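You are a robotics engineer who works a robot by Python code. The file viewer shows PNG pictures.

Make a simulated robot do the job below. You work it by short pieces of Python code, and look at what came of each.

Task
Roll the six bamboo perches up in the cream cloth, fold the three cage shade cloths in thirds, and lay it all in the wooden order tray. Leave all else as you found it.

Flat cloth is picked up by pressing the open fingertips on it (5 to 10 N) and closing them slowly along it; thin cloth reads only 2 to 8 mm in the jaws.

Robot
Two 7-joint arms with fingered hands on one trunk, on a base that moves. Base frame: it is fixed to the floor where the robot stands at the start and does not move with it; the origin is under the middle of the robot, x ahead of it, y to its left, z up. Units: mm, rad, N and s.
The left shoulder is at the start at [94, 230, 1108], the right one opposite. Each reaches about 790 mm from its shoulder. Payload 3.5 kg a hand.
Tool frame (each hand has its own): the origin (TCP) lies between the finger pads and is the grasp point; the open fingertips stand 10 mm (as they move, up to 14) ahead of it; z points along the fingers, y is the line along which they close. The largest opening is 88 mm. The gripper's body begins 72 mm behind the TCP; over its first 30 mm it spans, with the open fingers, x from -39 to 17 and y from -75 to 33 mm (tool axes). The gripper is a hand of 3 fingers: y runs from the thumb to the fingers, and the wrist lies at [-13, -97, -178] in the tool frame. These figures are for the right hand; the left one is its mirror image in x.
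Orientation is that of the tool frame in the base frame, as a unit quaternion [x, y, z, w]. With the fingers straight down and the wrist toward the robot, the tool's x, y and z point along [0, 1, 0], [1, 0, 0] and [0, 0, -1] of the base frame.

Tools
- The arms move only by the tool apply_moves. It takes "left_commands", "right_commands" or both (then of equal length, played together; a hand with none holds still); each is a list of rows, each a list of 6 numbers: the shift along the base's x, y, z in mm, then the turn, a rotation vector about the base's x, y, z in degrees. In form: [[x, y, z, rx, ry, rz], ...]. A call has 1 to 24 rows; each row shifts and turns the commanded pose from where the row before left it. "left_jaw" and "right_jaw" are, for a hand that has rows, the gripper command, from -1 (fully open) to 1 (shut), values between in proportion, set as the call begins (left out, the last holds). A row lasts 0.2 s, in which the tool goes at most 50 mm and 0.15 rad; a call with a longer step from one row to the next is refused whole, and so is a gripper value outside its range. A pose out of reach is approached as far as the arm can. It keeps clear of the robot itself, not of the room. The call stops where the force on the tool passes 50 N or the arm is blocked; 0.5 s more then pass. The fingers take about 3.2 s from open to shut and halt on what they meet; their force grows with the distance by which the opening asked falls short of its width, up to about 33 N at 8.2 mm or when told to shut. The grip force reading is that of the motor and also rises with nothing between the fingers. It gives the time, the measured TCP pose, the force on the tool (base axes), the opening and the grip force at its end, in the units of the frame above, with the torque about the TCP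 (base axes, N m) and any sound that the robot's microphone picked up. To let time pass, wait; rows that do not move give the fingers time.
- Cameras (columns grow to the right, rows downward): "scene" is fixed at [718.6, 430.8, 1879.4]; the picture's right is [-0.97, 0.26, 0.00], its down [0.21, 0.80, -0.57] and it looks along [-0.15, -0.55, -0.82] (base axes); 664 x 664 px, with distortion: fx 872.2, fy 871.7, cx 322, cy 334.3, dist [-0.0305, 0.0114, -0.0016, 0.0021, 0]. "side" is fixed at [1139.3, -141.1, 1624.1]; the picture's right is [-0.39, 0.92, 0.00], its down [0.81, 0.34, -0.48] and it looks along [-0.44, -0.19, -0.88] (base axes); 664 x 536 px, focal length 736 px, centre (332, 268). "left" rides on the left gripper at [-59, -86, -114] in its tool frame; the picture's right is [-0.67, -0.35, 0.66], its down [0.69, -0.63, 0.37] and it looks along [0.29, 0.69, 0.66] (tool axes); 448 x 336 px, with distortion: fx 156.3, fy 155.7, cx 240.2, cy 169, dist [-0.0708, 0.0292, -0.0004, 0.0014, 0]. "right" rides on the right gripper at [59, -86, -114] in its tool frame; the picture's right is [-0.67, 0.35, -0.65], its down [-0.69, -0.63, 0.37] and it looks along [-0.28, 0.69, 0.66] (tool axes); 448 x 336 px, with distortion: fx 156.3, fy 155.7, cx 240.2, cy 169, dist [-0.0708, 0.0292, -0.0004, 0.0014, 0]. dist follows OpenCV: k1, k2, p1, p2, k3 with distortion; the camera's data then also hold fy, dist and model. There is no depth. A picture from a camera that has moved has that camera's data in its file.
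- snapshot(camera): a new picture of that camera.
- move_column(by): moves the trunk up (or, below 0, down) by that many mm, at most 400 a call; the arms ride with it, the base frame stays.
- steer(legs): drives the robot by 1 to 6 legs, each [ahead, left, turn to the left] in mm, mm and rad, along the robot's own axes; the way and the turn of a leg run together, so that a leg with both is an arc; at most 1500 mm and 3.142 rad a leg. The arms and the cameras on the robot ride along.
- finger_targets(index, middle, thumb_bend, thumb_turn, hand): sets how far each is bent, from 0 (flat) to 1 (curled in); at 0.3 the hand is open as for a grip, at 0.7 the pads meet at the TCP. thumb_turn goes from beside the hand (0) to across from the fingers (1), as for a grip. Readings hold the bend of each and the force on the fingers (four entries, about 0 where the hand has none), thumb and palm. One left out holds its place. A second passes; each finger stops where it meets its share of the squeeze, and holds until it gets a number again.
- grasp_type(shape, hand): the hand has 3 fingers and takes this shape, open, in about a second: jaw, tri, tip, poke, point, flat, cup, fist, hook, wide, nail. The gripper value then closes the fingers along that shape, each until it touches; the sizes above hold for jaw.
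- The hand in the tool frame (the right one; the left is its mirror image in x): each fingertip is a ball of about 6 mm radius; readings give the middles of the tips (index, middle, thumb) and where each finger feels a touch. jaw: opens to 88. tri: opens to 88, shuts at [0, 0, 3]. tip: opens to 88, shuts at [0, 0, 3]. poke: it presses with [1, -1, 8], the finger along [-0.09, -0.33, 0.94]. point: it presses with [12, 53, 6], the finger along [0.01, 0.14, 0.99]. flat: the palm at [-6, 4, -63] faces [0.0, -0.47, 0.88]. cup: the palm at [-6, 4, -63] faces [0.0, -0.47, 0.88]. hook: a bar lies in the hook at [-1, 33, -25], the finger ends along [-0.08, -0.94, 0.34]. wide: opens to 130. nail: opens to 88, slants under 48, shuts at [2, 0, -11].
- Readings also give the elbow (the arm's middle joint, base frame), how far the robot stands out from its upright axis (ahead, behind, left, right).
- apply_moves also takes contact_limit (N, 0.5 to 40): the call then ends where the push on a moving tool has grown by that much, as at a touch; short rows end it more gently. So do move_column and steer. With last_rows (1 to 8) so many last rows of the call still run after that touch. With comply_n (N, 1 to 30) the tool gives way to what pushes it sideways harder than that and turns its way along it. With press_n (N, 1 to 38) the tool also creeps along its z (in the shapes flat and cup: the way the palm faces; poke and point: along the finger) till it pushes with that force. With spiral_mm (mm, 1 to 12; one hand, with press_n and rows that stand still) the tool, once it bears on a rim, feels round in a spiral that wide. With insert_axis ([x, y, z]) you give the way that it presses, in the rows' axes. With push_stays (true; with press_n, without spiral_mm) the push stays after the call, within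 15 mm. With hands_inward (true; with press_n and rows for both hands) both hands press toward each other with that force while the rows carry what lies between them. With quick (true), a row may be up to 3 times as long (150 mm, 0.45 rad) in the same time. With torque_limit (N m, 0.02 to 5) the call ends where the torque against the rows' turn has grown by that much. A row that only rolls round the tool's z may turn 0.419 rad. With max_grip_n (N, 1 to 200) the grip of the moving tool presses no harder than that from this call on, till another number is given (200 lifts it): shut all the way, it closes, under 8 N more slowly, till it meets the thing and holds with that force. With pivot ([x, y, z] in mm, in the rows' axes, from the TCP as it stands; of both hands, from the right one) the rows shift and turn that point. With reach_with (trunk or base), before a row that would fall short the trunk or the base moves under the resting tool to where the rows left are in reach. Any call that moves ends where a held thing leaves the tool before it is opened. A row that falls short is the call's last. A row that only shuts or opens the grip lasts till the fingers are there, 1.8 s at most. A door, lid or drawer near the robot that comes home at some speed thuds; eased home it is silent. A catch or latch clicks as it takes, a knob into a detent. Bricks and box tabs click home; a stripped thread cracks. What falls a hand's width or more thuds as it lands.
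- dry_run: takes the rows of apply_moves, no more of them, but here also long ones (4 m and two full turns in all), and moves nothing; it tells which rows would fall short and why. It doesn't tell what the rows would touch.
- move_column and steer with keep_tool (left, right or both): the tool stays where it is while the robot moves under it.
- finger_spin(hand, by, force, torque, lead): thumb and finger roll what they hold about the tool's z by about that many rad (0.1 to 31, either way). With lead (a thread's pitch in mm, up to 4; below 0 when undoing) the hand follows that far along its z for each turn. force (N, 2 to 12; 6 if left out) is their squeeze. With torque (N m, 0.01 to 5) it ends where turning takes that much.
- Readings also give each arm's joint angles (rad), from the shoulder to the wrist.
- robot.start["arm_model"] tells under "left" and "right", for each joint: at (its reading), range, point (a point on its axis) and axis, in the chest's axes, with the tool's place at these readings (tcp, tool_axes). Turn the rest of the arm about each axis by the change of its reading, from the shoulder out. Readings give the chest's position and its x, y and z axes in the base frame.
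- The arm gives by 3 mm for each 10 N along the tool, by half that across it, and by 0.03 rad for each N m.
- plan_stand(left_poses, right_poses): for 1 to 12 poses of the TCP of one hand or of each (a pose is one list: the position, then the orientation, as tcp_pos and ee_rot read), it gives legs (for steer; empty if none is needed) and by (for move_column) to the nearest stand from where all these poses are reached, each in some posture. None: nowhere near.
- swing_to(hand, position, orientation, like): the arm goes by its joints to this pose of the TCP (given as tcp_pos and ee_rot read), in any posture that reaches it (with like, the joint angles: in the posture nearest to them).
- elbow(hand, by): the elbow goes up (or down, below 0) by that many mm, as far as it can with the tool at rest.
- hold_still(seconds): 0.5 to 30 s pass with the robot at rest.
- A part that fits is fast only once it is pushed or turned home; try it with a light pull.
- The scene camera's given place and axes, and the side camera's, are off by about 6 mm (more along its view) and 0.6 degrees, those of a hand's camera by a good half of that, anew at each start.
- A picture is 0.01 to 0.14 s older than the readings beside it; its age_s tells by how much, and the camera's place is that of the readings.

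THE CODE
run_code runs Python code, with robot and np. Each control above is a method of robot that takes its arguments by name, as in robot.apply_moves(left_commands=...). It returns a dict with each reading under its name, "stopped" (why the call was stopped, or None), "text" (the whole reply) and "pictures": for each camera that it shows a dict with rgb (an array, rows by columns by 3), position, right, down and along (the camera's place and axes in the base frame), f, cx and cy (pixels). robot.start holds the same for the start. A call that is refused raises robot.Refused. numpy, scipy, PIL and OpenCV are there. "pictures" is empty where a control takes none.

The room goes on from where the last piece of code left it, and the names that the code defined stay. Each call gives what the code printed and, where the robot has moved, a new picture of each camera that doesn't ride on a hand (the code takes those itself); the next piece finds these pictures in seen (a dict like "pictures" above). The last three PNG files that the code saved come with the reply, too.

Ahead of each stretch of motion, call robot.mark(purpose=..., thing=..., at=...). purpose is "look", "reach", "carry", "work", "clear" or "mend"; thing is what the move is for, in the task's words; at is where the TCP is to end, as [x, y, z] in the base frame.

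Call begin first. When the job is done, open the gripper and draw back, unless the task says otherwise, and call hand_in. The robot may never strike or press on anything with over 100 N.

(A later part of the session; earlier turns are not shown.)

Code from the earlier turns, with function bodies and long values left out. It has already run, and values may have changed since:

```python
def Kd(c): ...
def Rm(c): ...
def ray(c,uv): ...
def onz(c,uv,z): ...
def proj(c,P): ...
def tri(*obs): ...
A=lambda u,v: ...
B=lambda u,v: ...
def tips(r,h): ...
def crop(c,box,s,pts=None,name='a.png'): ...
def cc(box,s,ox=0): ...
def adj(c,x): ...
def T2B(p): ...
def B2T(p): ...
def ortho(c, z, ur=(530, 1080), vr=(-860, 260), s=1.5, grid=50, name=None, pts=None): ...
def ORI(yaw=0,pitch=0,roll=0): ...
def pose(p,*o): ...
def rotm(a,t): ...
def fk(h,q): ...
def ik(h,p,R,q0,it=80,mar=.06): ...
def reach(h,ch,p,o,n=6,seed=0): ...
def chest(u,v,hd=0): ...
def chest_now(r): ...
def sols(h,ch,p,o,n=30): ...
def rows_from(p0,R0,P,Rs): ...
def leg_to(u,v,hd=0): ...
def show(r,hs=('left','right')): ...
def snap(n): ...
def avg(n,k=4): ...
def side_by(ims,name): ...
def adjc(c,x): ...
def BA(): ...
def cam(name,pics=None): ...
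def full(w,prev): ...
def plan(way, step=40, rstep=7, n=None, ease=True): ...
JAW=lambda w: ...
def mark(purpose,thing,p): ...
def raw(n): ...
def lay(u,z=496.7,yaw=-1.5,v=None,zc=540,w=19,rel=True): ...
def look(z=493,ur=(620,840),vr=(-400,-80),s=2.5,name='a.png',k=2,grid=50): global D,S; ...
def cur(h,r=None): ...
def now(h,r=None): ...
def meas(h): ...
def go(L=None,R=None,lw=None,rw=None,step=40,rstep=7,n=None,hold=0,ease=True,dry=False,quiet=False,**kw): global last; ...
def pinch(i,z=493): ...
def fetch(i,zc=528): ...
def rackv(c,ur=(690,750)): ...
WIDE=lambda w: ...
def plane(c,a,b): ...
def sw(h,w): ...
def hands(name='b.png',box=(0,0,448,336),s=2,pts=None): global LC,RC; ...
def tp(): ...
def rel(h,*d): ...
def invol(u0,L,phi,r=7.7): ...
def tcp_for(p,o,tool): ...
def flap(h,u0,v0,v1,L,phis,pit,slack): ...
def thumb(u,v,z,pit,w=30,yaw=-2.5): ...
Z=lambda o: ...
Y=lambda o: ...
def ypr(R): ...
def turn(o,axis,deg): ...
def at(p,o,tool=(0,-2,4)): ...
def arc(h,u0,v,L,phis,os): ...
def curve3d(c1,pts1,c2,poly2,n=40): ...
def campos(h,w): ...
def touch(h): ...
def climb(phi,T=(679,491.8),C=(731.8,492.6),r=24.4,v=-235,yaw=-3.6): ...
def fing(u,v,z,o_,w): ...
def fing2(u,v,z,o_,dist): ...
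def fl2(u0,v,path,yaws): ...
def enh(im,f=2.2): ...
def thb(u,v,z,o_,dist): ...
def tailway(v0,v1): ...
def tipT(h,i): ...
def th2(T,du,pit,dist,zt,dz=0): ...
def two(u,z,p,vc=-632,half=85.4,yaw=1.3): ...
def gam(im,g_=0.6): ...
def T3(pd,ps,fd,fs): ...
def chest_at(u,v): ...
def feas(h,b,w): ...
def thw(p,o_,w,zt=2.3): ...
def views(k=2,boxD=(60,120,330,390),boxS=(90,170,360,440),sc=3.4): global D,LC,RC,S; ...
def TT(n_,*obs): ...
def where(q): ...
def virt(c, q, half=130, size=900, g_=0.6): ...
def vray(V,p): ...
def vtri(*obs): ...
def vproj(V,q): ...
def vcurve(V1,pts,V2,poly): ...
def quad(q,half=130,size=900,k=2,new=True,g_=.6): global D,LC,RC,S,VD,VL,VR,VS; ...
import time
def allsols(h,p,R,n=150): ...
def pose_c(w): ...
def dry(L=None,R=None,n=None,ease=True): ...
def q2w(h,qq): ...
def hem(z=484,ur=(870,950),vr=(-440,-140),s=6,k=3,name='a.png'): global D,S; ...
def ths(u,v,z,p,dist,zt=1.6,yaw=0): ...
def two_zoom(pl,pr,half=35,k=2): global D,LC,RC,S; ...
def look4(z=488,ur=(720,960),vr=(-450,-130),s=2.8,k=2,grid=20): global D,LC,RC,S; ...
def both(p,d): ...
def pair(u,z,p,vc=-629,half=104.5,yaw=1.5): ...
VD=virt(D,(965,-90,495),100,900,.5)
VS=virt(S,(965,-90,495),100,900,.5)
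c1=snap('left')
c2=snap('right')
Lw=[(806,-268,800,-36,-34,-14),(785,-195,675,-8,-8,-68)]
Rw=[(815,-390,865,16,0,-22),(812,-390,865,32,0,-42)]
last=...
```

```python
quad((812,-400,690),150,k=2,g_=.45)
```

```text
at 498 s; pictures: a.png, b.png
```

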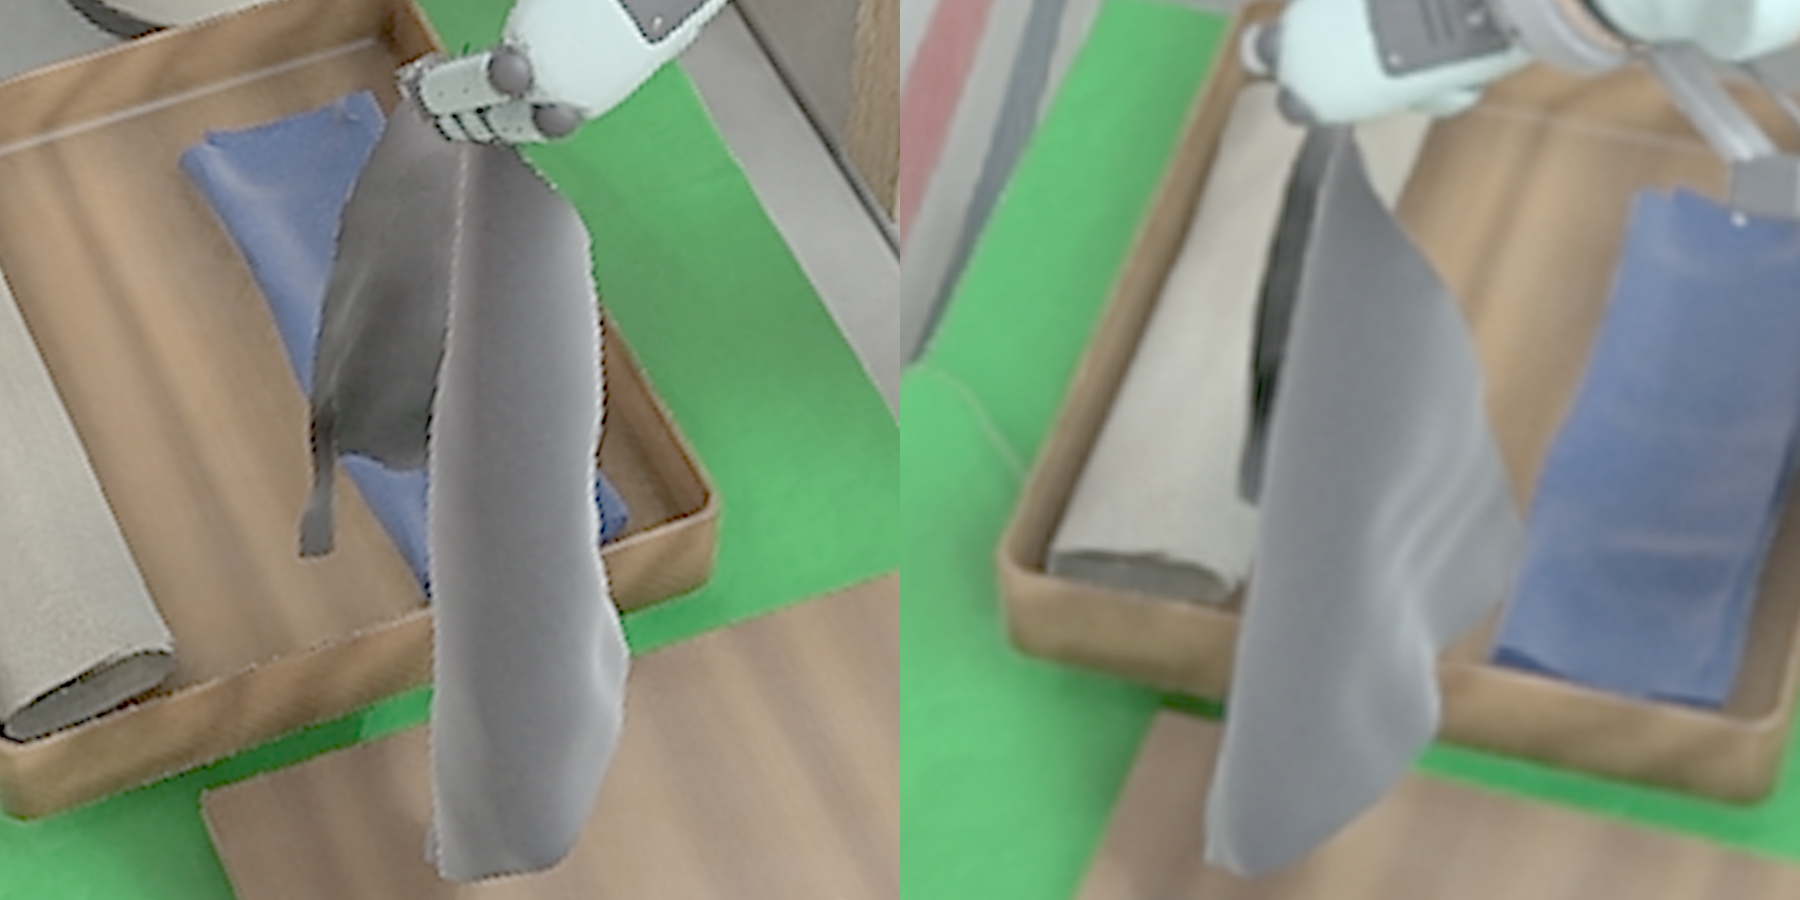

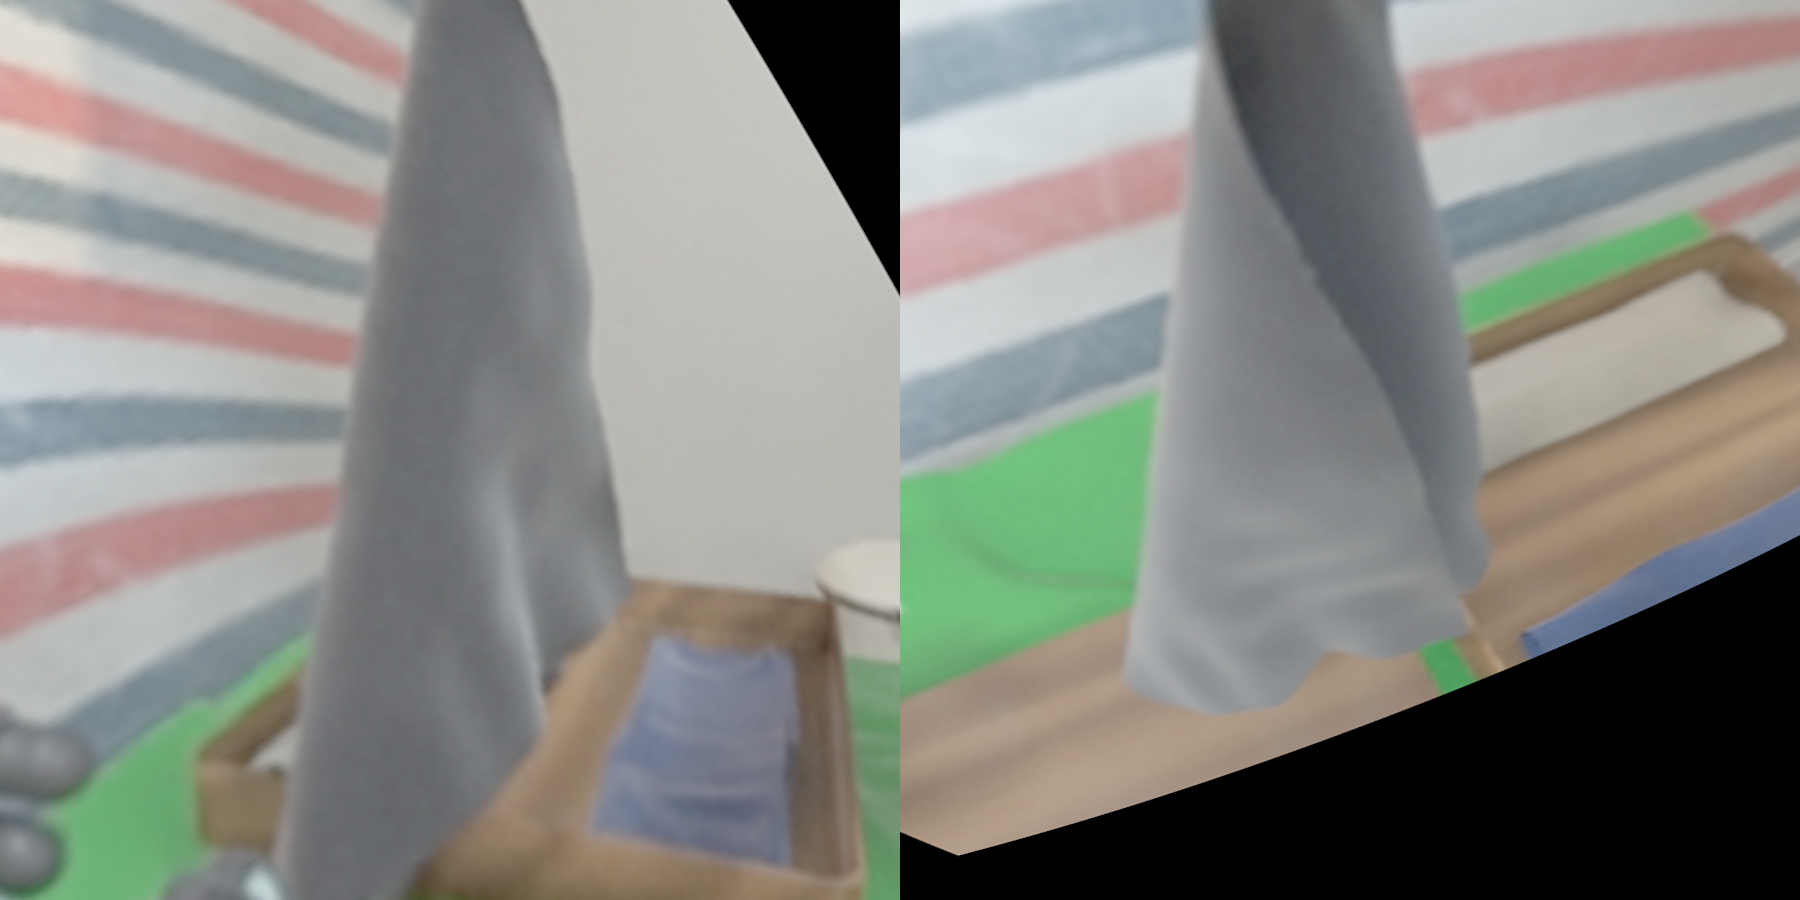

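```python
P0=meas('right')[:3]
A_=vtri((VR,(568,632)),(VS,(630,545)),(VL,(632,580)));print('A',A_,np.linalg.norm(A_[0]-P0))
B_=vtri((VD,(300,555)),(VS,(338,497)));print('B',B_,np.linalg.norm(B_[0]-P0))
print('B2',vtri((VD,(332,552)),(VS,(358,505))))
print('B edge',vcurve(VD,[(303,515),(313,480),(312,410),(322,300),(345,210)],VS,[(338,497),(345,440),(350,380),(355,300),(375,220),(405,140)]))
print('A hem',vcurve(VL,[(610,620),(580,648),(555,660)],VR,[(568,632),(520,645),(480,660),(435,652),(390,700)]))
print('bottom',vtri((VD,(448,878)),(VS,(325,872))))
```

```text
A (array([ 752.8, -416.1,  646.1]), [0.5, 0.8, 0.4]) 228.41986975849662
B (array([ 859.2, -421.8,  629.7]), [0.1, 0.1]) 241.75599354310054
B2 (array([ 849.8, -415.1,  635.3]), [0.1, 0.1])
B edge [[ 857.3 -422.2  650.6    0.6]
 [ 854.5 -418.2  672.7    0.5]
 [ 852.8 -421.   705.3    0.2]
 [ 846.9 -423.5  754.4    0.9]
 [ 837.7 -424.6  791.7    0.4]]
A hem [[ 758.6 -410.8  633.4    0.2]
 [ 762.8 -385.4  632.8    0.4]
 [ 765.1 -363.   637.6    0.1]]
bottom (array([ 837.7, -336.8,  533.2]), [1.3, 1.3])
at 498 s; pictures: none, as the robot has not moved
```

```python
Rw=[(805,-390,868,84,0,-42)]
Lw=[(850,-250,672,0,0,-66)]
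mark('reach','grey shade cloth second corner',(860,-385,648))
if dry(Lw,Rw,16): go(L=Lw,R=Rw,n=16)
print(last['right_joint angles'],last['left_joint angles'])
time.sleep(3)
quad((850,-375,650),80,k=2,g_=.45)
```

```text
16 ['every row is in reach']
L T [ 849.87 -248.76  671.3 ] ypr [  0.08   0.1  -66.02] F [ 2.31 -2.05 -2.8 ] w 23.2 g 0.1 ff [0.0, 0.0, 0.0, 0.0, 0.0, 0.0]
R T [ 806.39 -388.78  867.6 ] ypr [ 84.15   0.1  -42.07] F [-0.22  3.5   0.7 ] w 0.0 g 8.0 ff [0.1, 0.0, 0.0, 0.0, 0.1, 0.0]
t 501.6
[1.74, 0.822, -0.644, 2.171, 1.557, -1.768, 0.365] [1.948, 1.368, -2.059, 1.941, 1.632, 0.503, 0.939]
at 509 s; pictures: scene, side, a.png, b.png
```

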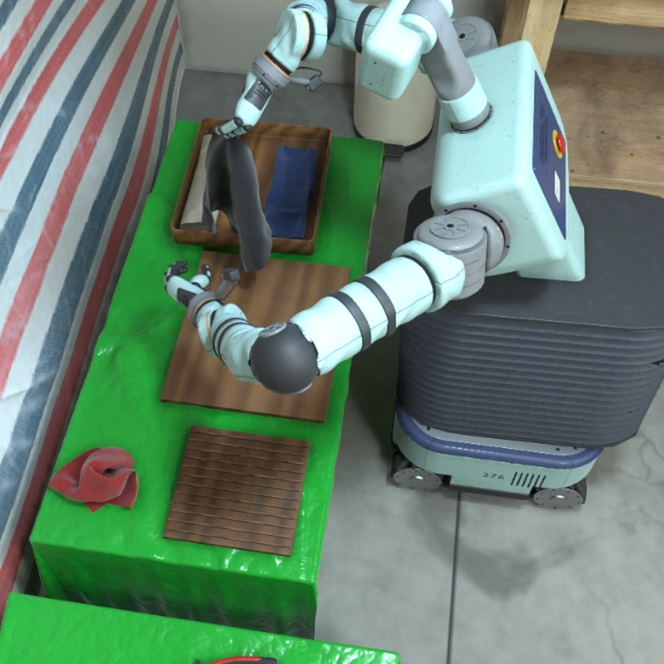

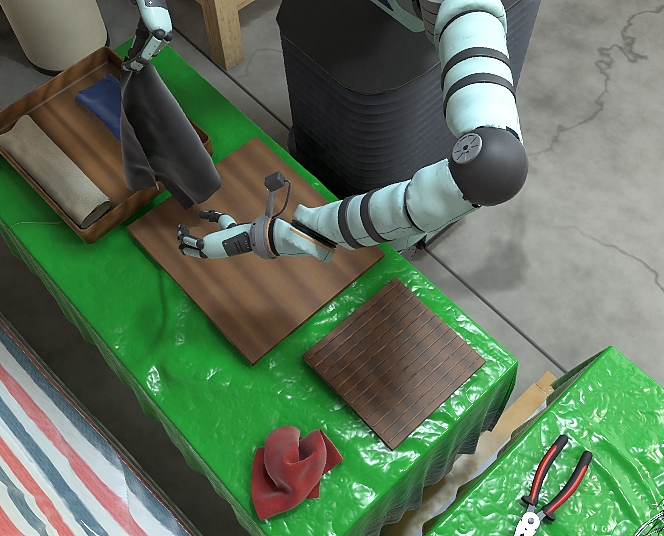

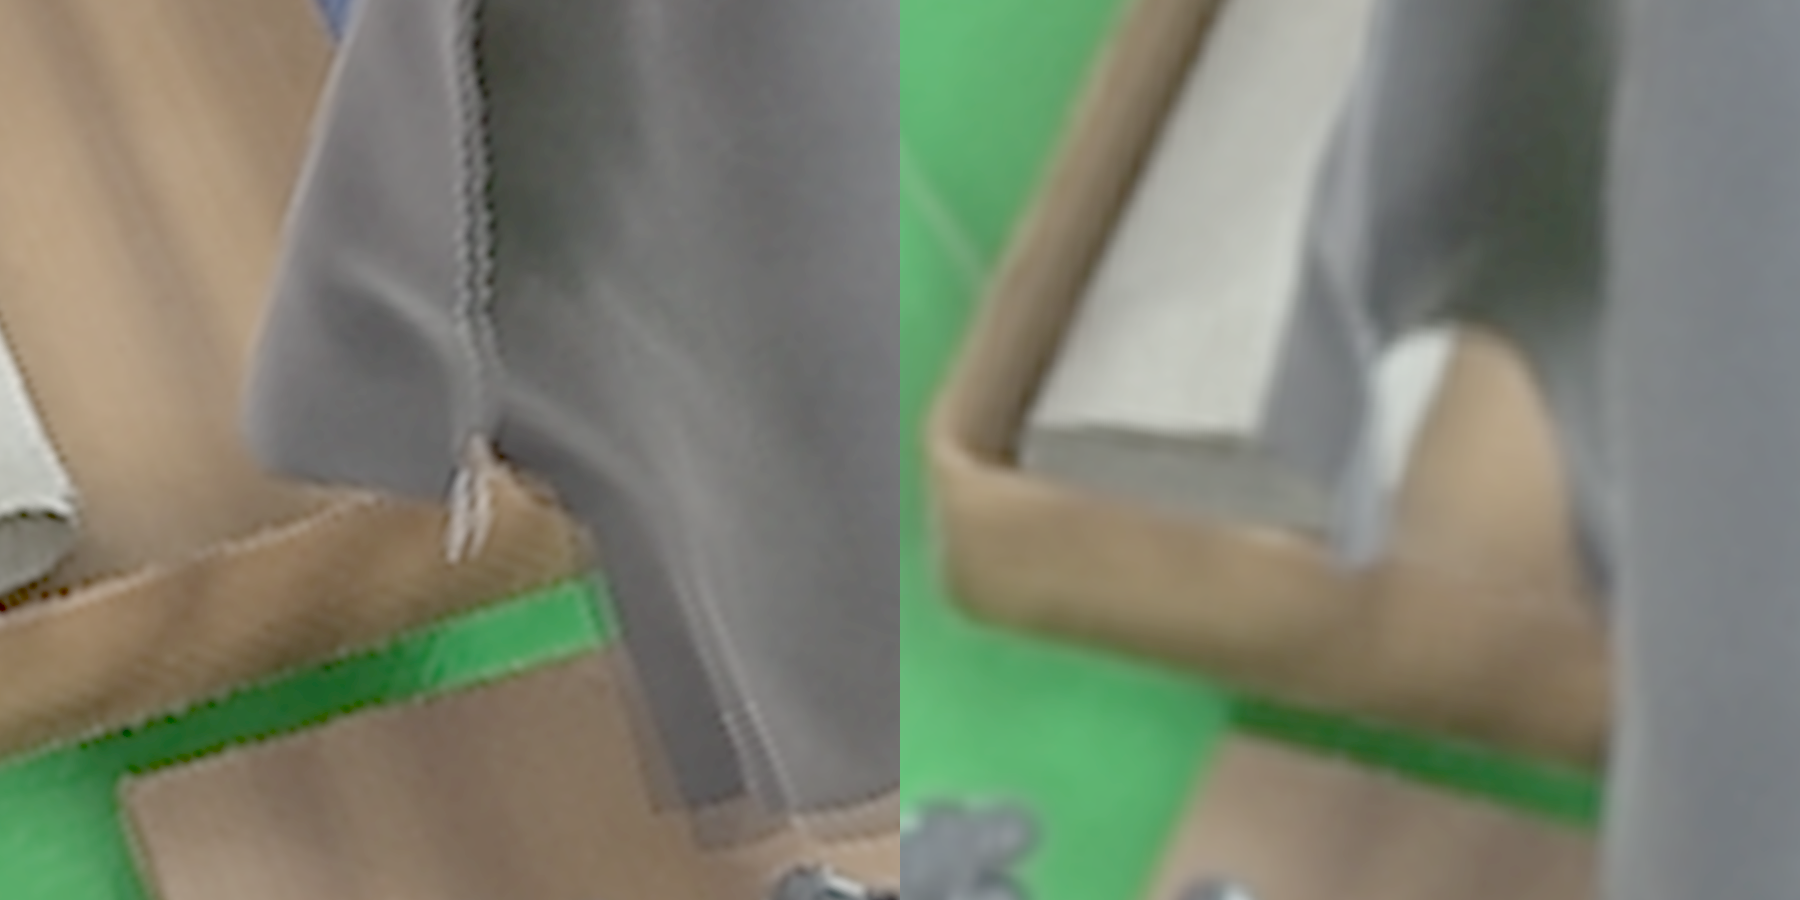

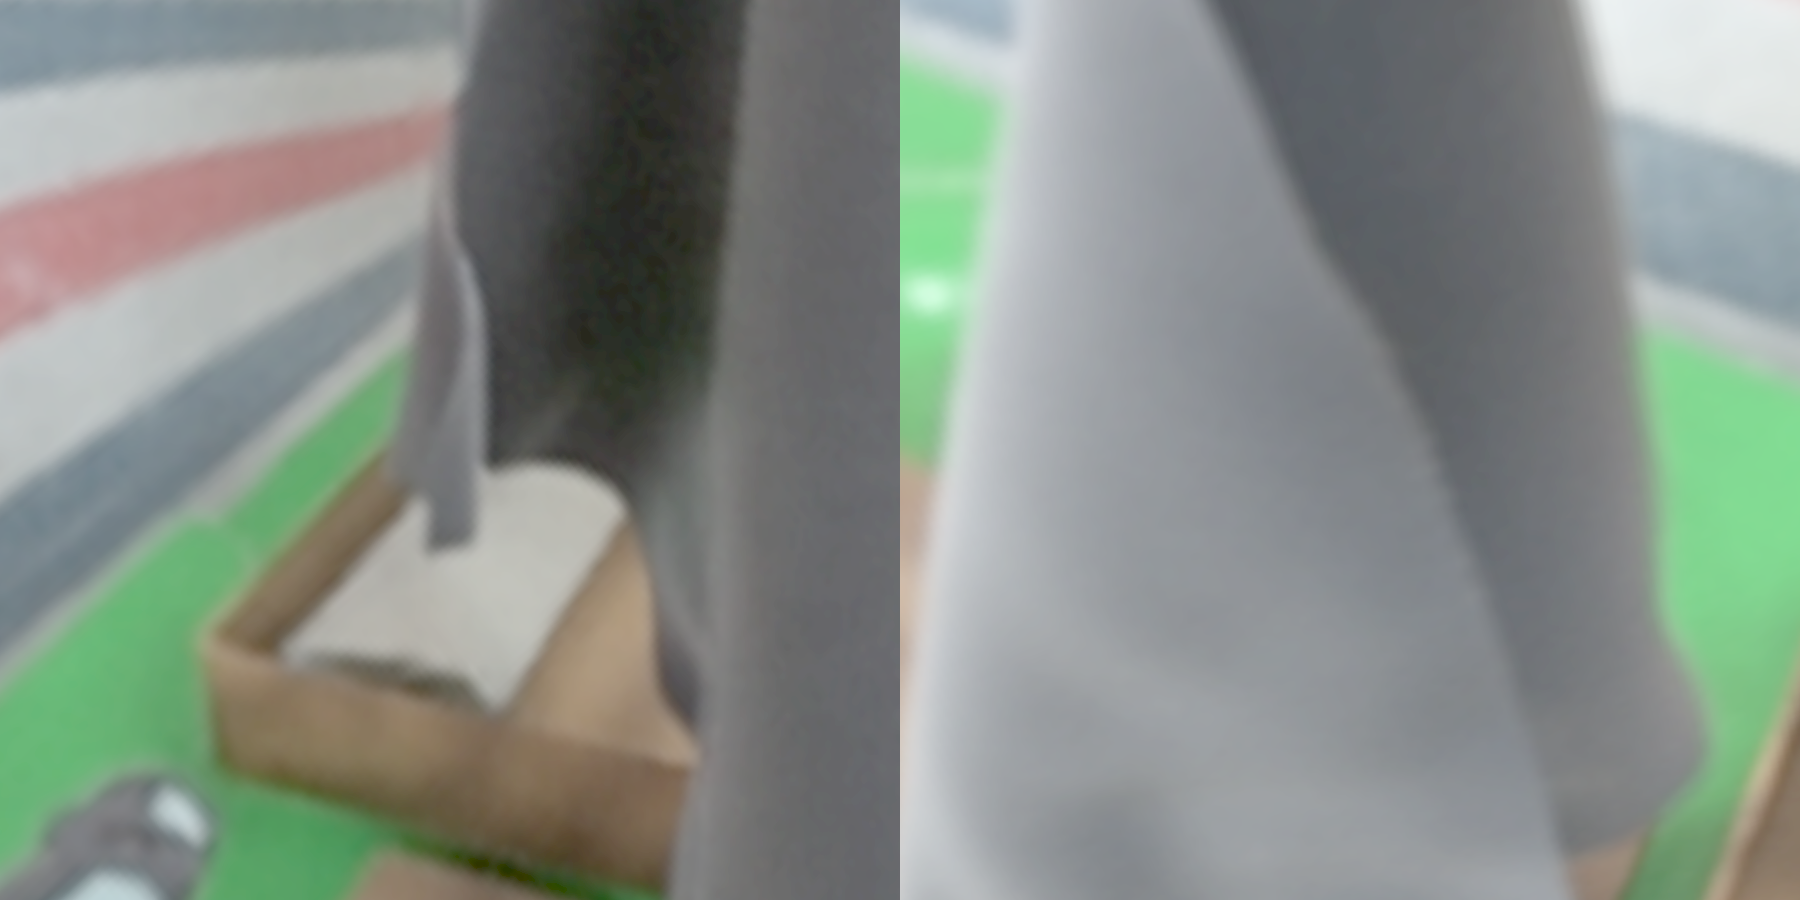

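```python
time.sleep(3)
quad((850,-375,650),70,k=1,g_=.45)
```

```text
at 509 s; pictures: a.png, b.png
```

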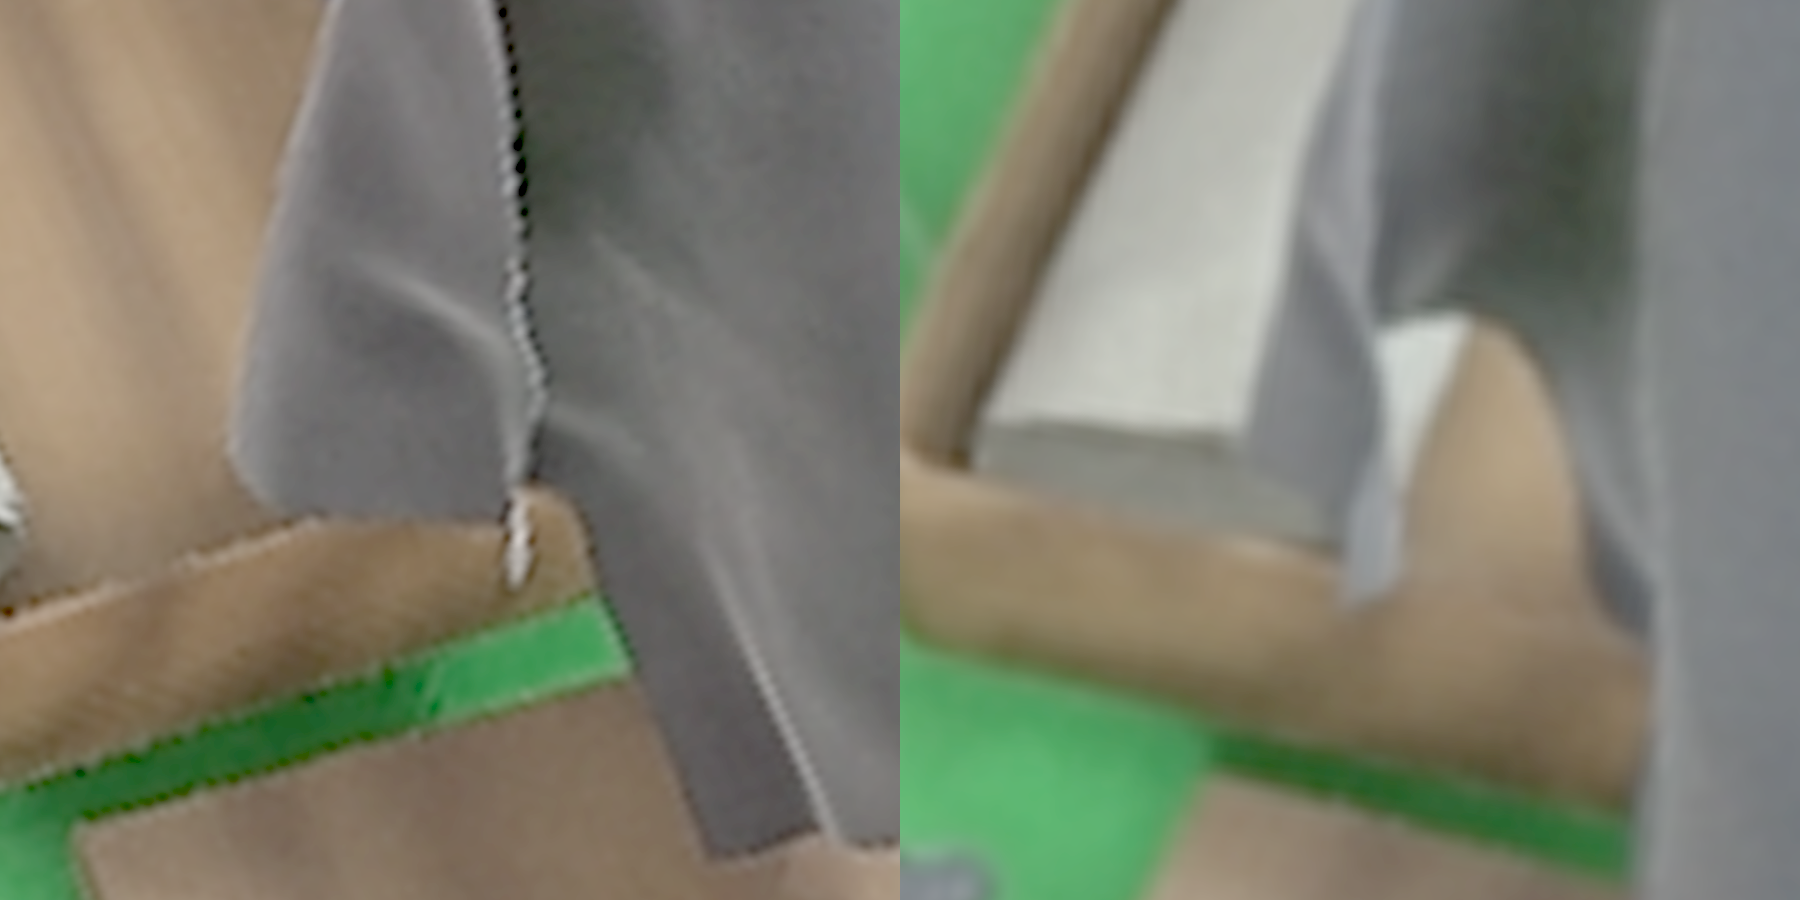

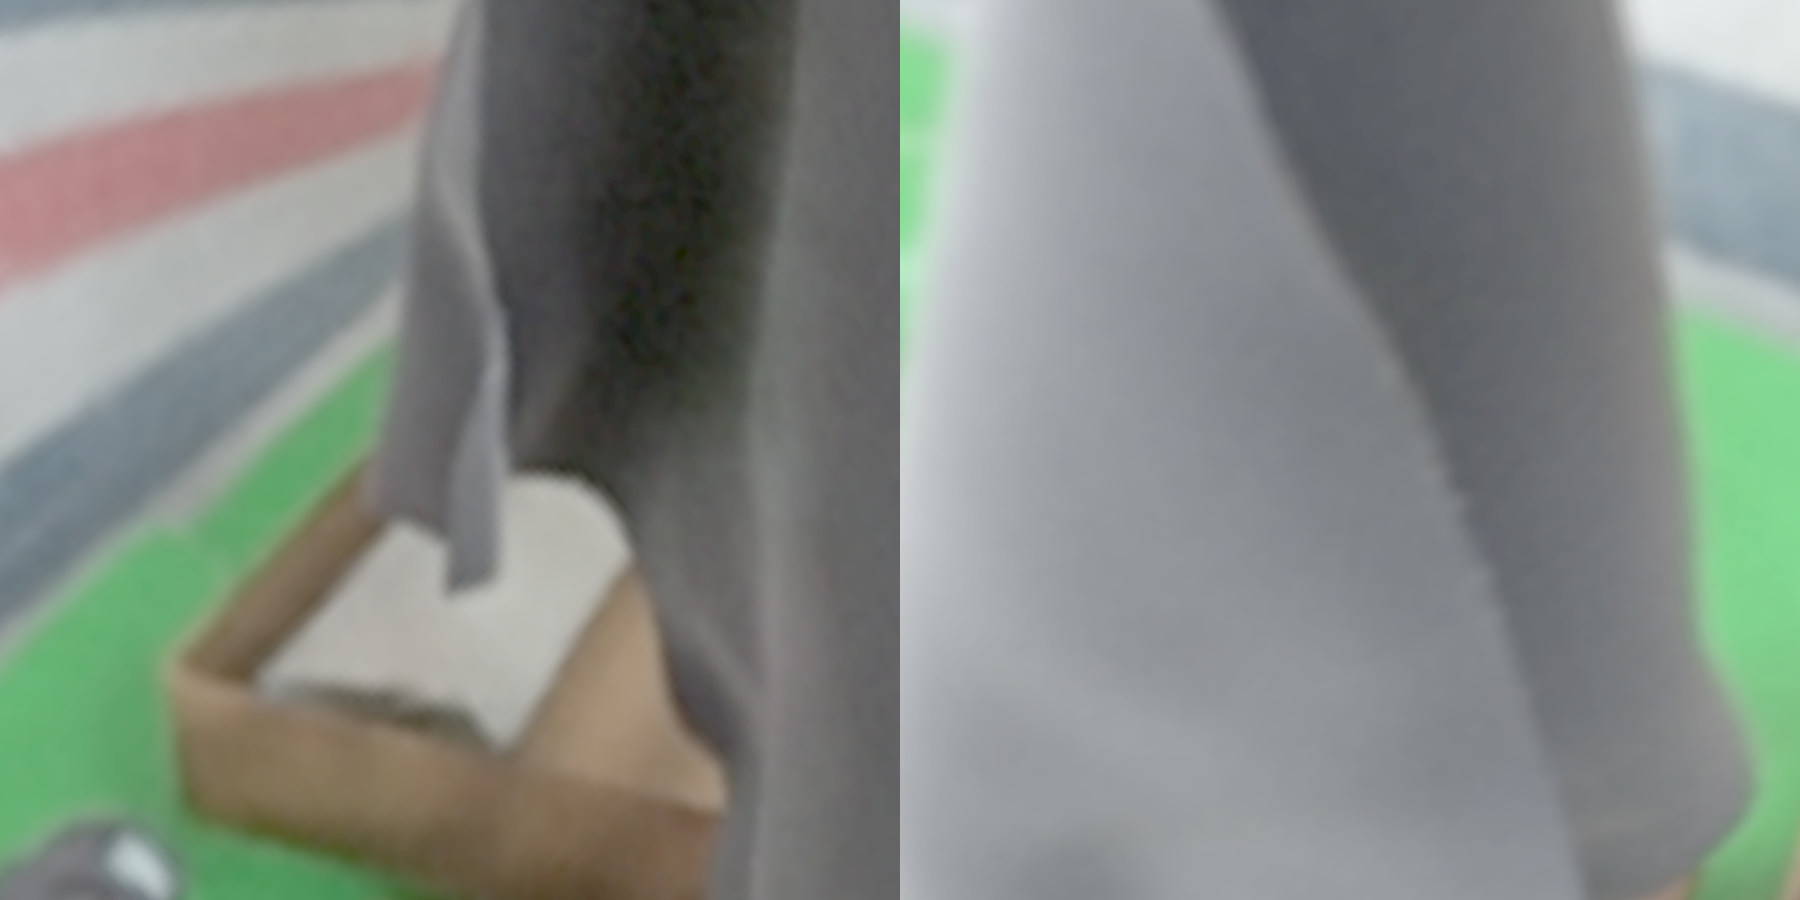

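```python
print('tip',vtri((VD,(517,590)),(VS,(443,610)),(VL,(448,596))))
print('tip2',vtri((VD,(515,545)),(VS,(500,585)),(VL,(497,575))))
print('edge',vcurve(VD,[(517,500),(535,420),(540,380),(518,290),(515,200),(505,60)],VL,[(497,575),(500,480),(508,370),(495,280),(478,200),(480,100),(478,0)]))
print('edgeS',vcurve(VD,[(517,500),(535,420),(540,380),(518,290),(515,200),(505,60)],VS,[(500,585),(500,500),(480,400),(470,300),(480,200),(478,100),(490,0)]))
print('hem',vcurve(VD,[(500,523),(420,523),(340,517),(280,515),(235,460)],VS,[(443,560),(400,520),(360,490),(345,440)]))
print('hemL',vcurve(VD,[(500,523),(420,523),(340,517),(280,515),(235,460)],VL,[(448,545),(410,522),(375,515),(365,490)]))
print('bulge',vcurve(VD,[(830,840),(760,680),(700,540)],VS,[(730,880),(750,600),(750,300),(765,50)]))
```

```text
tip (array([ 844.6, -358. ,  633.5]), [0.7, 0.9, 1.6])
tip2 (array([ 840.2, -368.5,  631. ]), [1.6, 1.6, 2.1])
edge [[ 840.3 -371.   637.7    0.3]
 [ 838.5 -368.3  660.8    0.6]
 [ 838.2 -367.2  672.1    0.5]
 [ 842.2 -366.5  696.6    1.2]
 [ 842.6 -367.2  717.5    0.9]
 [ 836.9 -387.2  725.   107.9]]
edgeS [[ 840.3 -371.   637.7    0.5]
 [ 840.  -364.3  666.4    0.3]
 [ 840.5 -361.1  680.4    0.4]
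 [ 843.  -364.2  699.8    1. ]
 [ 842.6 -367.2  717.5    0.6]
 [ 843.1 -370.6  746.     0.9]]
hem [[ 852.9 -344.4  670.8    0.1]
 [ 860.  -360.7  653.6    0.5]
 [ 867.2 -378.   636.6    0.7]
 [ 872.7 -391.9  622.1    0.4]
 [ 875.4 -406.3  620.    44.4]]
hemL [[ 845.  -365.8  640.4   11.5]
 [ 856.  -372.3  637.2    0.2]
 [ 866.4 -380.6  633.     0.3]
 [ 872.8 -391.6  622.5   11. ]
 [ 873.1 -413.8  609.7    0.2]]
bulge [[ 800.9 -331.   579.4  163.9]
 [ 799.6 -365.5  577.5    0.5]
 [ 803.8 -383.4  595.2    1. ]]
at 509 s; pictures: none, as the robot has not moved
```

```python
Lw=[(849,-325,665,5,0,-74),(851,-378,651,6,0,-76)]
mark('reach','grey shade cloth second corner',Lw[-1])
if dry(Lw,None,10): go(L=Lw,n=10,lw=28)
quad((850,-375,650),60,k=1,g_=.45)
```

```text
10 ['every row is in reach']
L T [ 851.   -377.48  650.2 ] ypr [  6.24   0.19 -75.85] F [ 2.44 -2.1  -2.6 ] w 25.5 g 0.1 ff [0.0, 0.1, 0.0, 0.1, 0.0, 0.0]
t 511.4
at 512 s; pictures: scene, side, a.png, b.png
```

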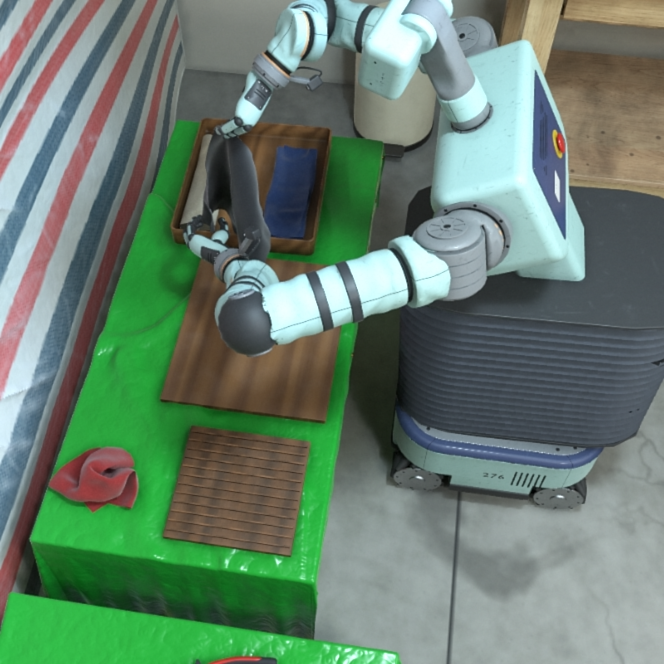

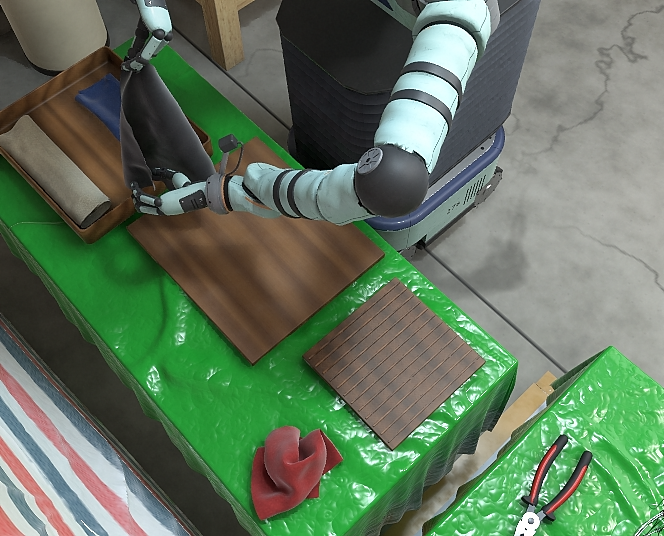

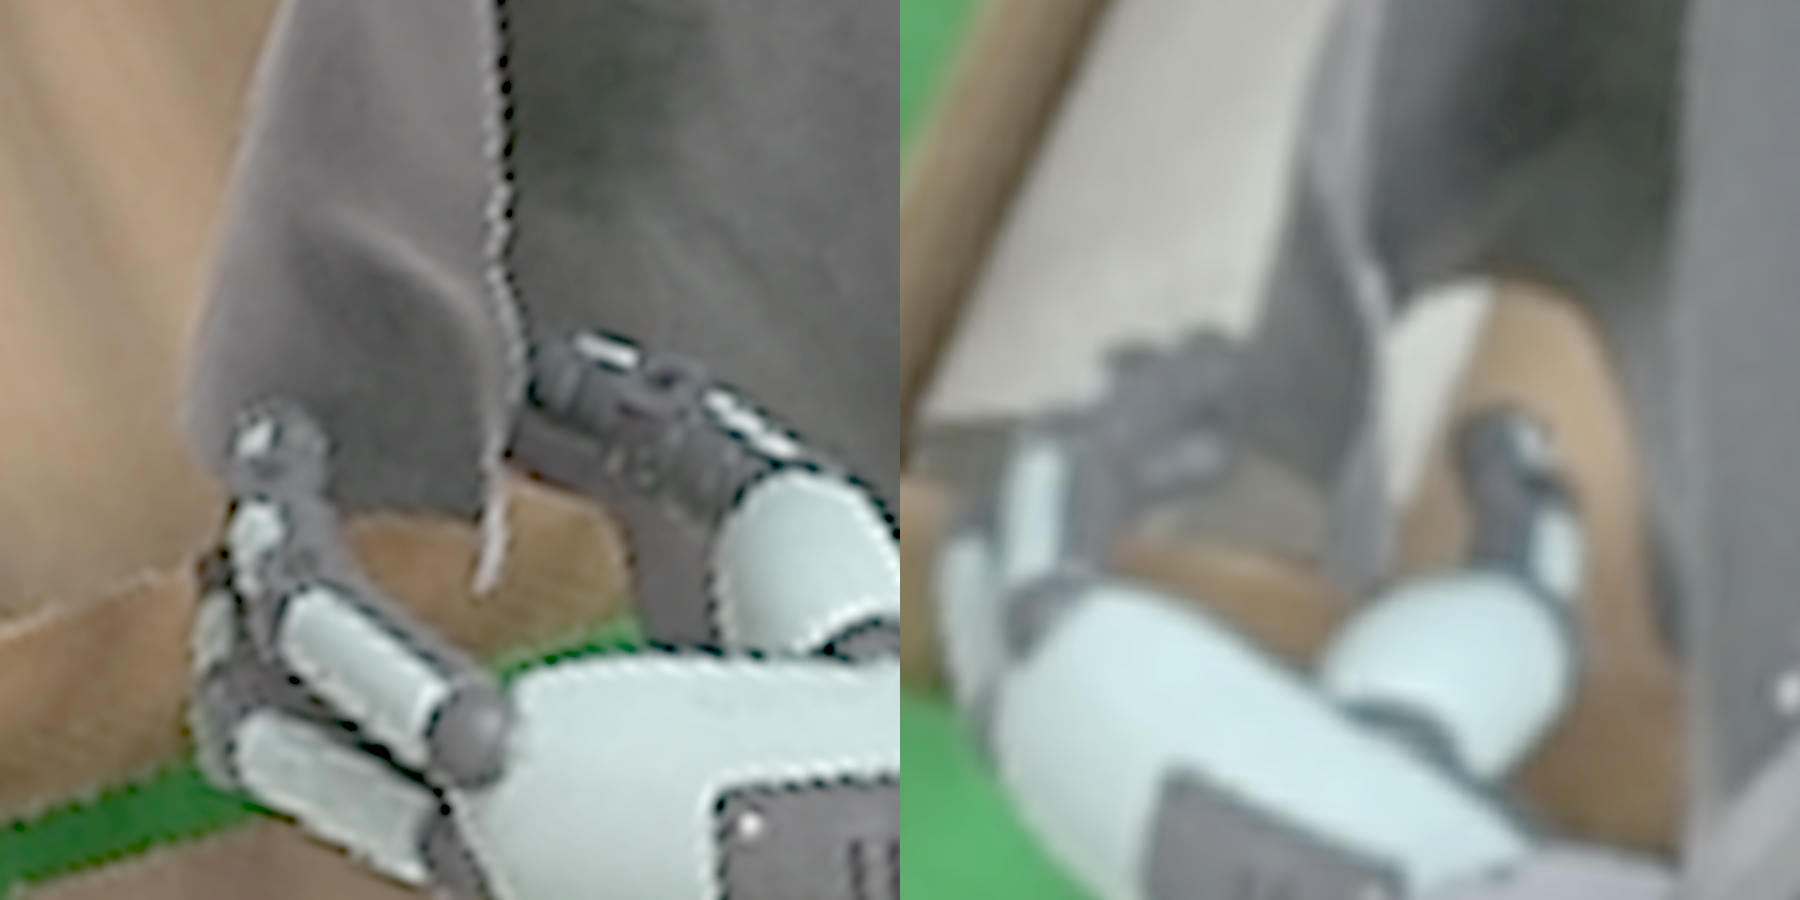

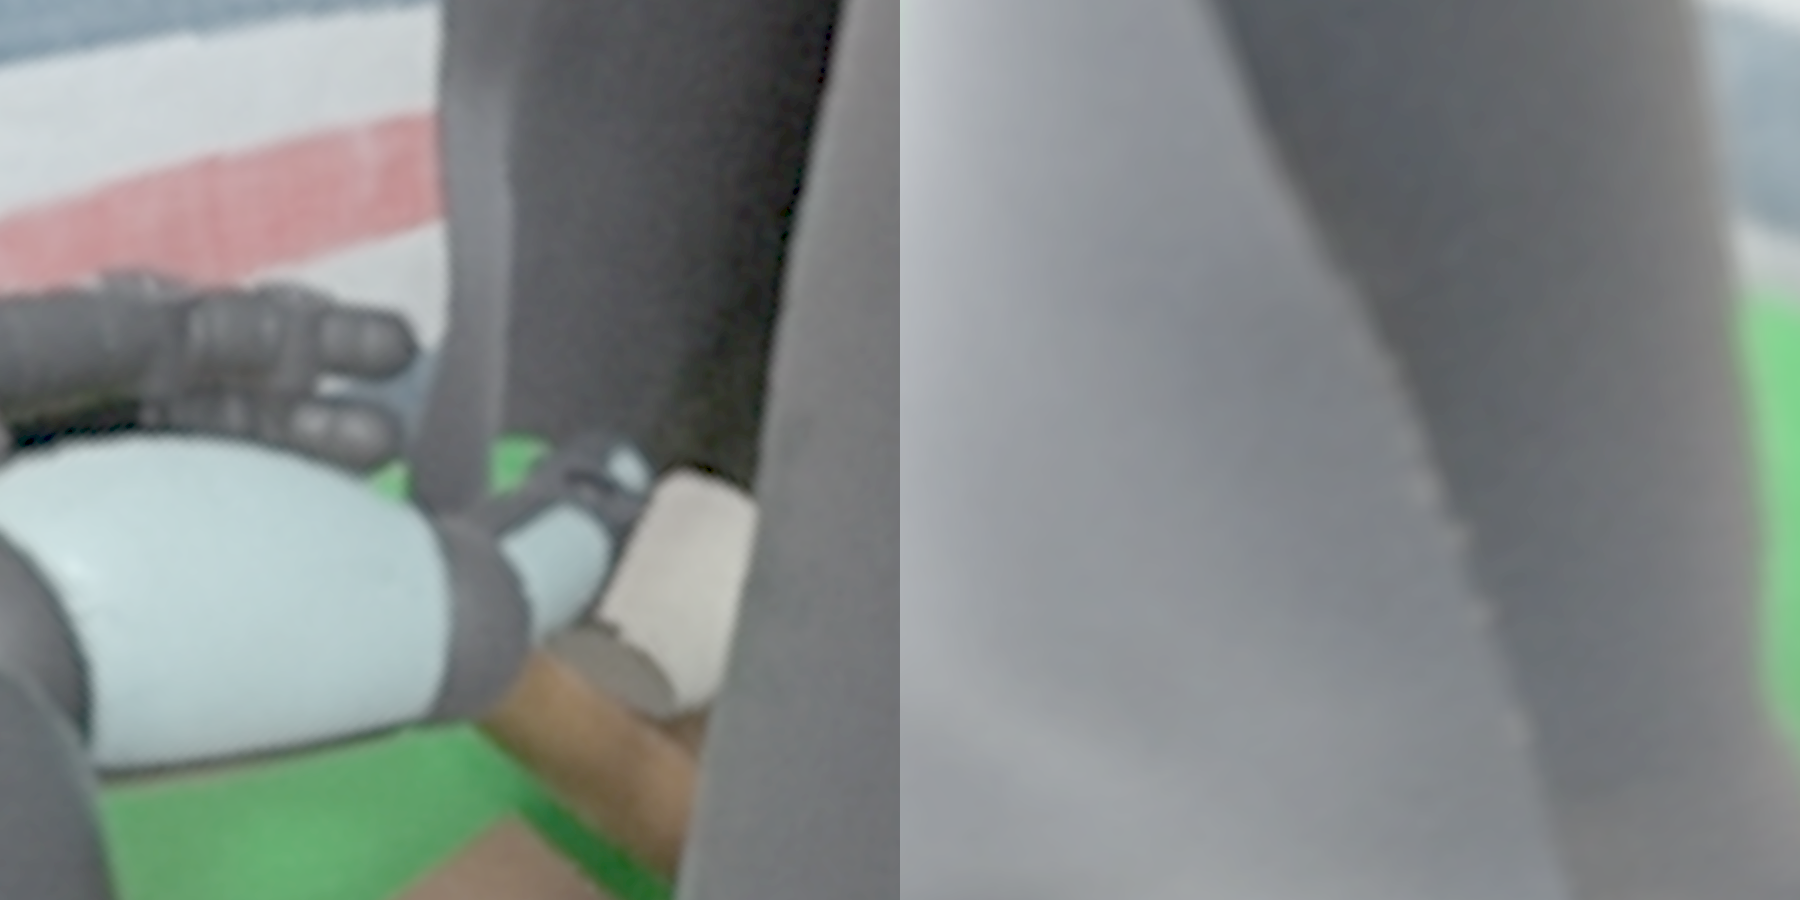

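```python
last=robot.apply_moves(left_commands=[[0]*6]*1,left_jaw=1,max_grip_n=8)
show(last);print(last['left_joint angles'])
Rw=[(828,-393,866,102,0,-50),(855,-398,845,124,0,-61),(900,-402,785,146,0,-74)]
for p1,p2 in[(-10,-14),(-16,-20),(-4,-12),(4,-10)]:
    Lw=[(872,-295,678,3,p1,-52),(885,-225,725,0,p2,-25),(900,-183,785,0,-8,0)]
    print(p1,p2,[np.linalg.norm(np.subtract(a[:3],b_[:3])).round() for a,b_ in zip(Lw,Rw)]);dry(Lw,Rw,22)
```

```text
L T [ 850.83 -377.33  650.3 ] ypr [  6.22   0.09 -75.72] F [ 2.16 -2.44 -3.2 ] w 0.0 g 8.0 ff [0.1, 0.1, 0.1, 0.0, 0.0, 0.0]
R T [ 806.41 -389.32  867.2 ] ypr [ 84.15   0.1  -42.07] F [-1.14  2.12  3.3 ] w 0.0 g 7.8 ff [0.0, 0.1, 0.1, 0.0, 0.0, 0.0]
t 513.5
[1.862, 0.969, -1.986, 1.892, 2.066, 0.904, 0.45]
-10 -14 [np.float64(217.0), np.float64(213.0), np.float64(219.0)]
22 ['left hand would fall short: row 14, 15, 16, 17, 18, 19, 20, 21, 22 (row 14: joint 3, 5 at its end (1 is at the shoulder); short by 4.0 mm and 0.017 rad; another posture of the arm reaches the last pose; with reach_with the robot looks for a place from which the rows are in reach)']
-16 -20 [np.float64(217.0), np.float64(213.0), np.float64(219.0)]
22 ['left hand would fall short: row 16, 17, 18, 19, 20, 21, 22 (row 16: joint 3, 5 at its end (1 is at the shoulder); short by 13.0 mm and 0.07 rad; another posture of the arm reaches the last pose; with reach_with the robot looks for a place from which the rows are in reach)']
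-4 -12 [np.float64(217.0), np.float64(213.0), np.float64(219.0)]
22 ['left hand would fall short: row 14, 15, 16, 17, 18, 19, 20, 21, 22 (row 14: joint 3, 5 at its end (1 is at the shoulder); short by 9.0 mm and 0.052 rad; another posture of the arm reaches the last pose; with reach_with the robot looks for a place from which the rows are in reach)']
4 -10 [np.float64(217.0), np.float64(213.0), np.float64(219.0)]
22 ['left hand would fall short: row 14, 15, 16, 17, 18, 19, 20, 21, 22 (row 14: joint 3, 5 at its end (1 is at the shoulder); short by 12.0 mm and 0.07 rad; another posture of the arm reaches the last pose; with reach_with the robot looks for a place from which the rows are in reach)']
at 514 s; pictures: scene, side
```

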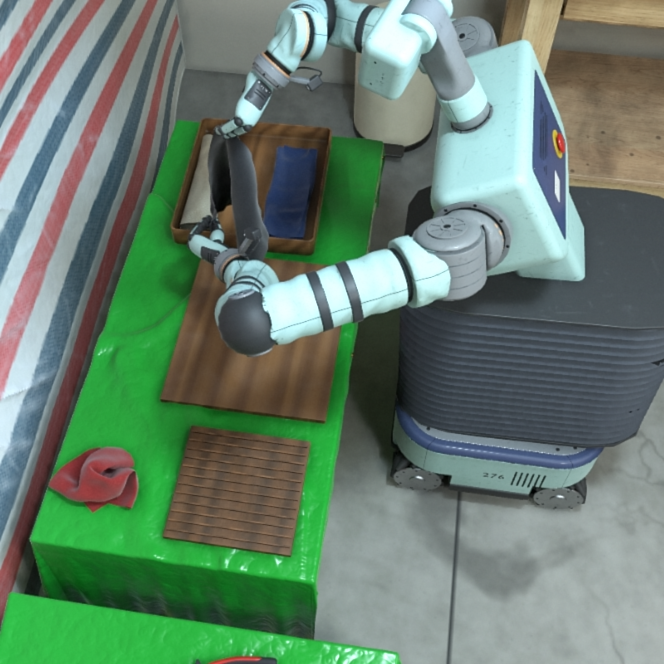

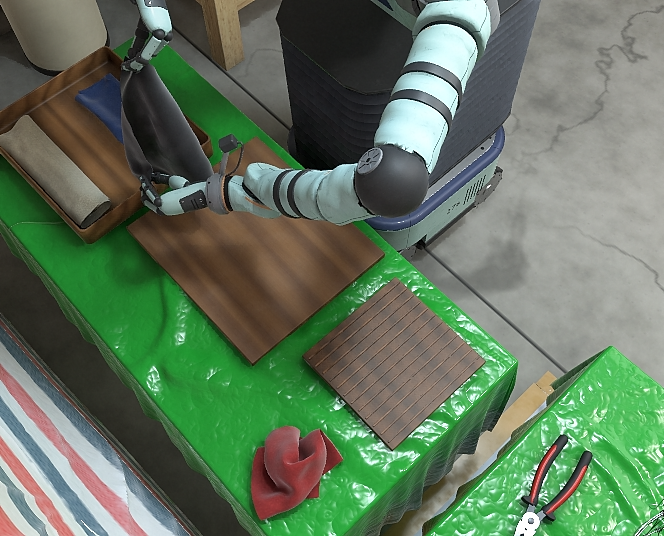

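```python
def dryq(L=None,R=None,n=None):
    rows=plan({h:w for h,w in(('left',L),('right',R)) if w is not None},40,7,n,True)
    t=robot.dry_run(**{h+'_commands':r[:24] for h,r in rows.items()})['text'].split('\n')[0];return t
for y1 in(-2,-6,-10,-14,-18):
  for p1,p2 in[(0,-4),(-6,-10),(-12,-16)]:
    Lw=[(872,-295,678,y1,p1,-52),(885,-225,725,y1*.7,p2,-25),(900,-183,785,0,-8,0)]
    t=dryq(Lw,Rw,22);print(y1,p1,p2,t[:5] if t.startswith('every') else t[t.find('(row'):][:50])
```

```text
-2 0 -4 (row 13: joint 3, 5 at its end (1 is at the should
-2 -6 -10 (row 14: joint 3, 5 at its end (1 is at the should
-2 -12 -16 (row 15: joint 3, 5 at its end (1 is at the should
-6 0 -4 (row 14: joint 3, 5 at its end (1 is at the should
-6 -6 -10 (row 14: joint 3, 5 at its end (1 is at the should
-6 -12 -16 (row 15: joint 3, 5 at its end (1 is at the should
-10 0 -4 every
-10 -6 -10 (row 15: joint 3, 5 at its end (1 is at the should
-10 -12 -16 (row 16: joint 3, 5 at its end (1 is at the should
-14 0 -4 every
-14 -6 -10 every
-14 -12 -16 every
-18 0 -4 every
-18 -6 -10 every
-18 -12 -16 every
at 514 s; pictures: scene, side
```

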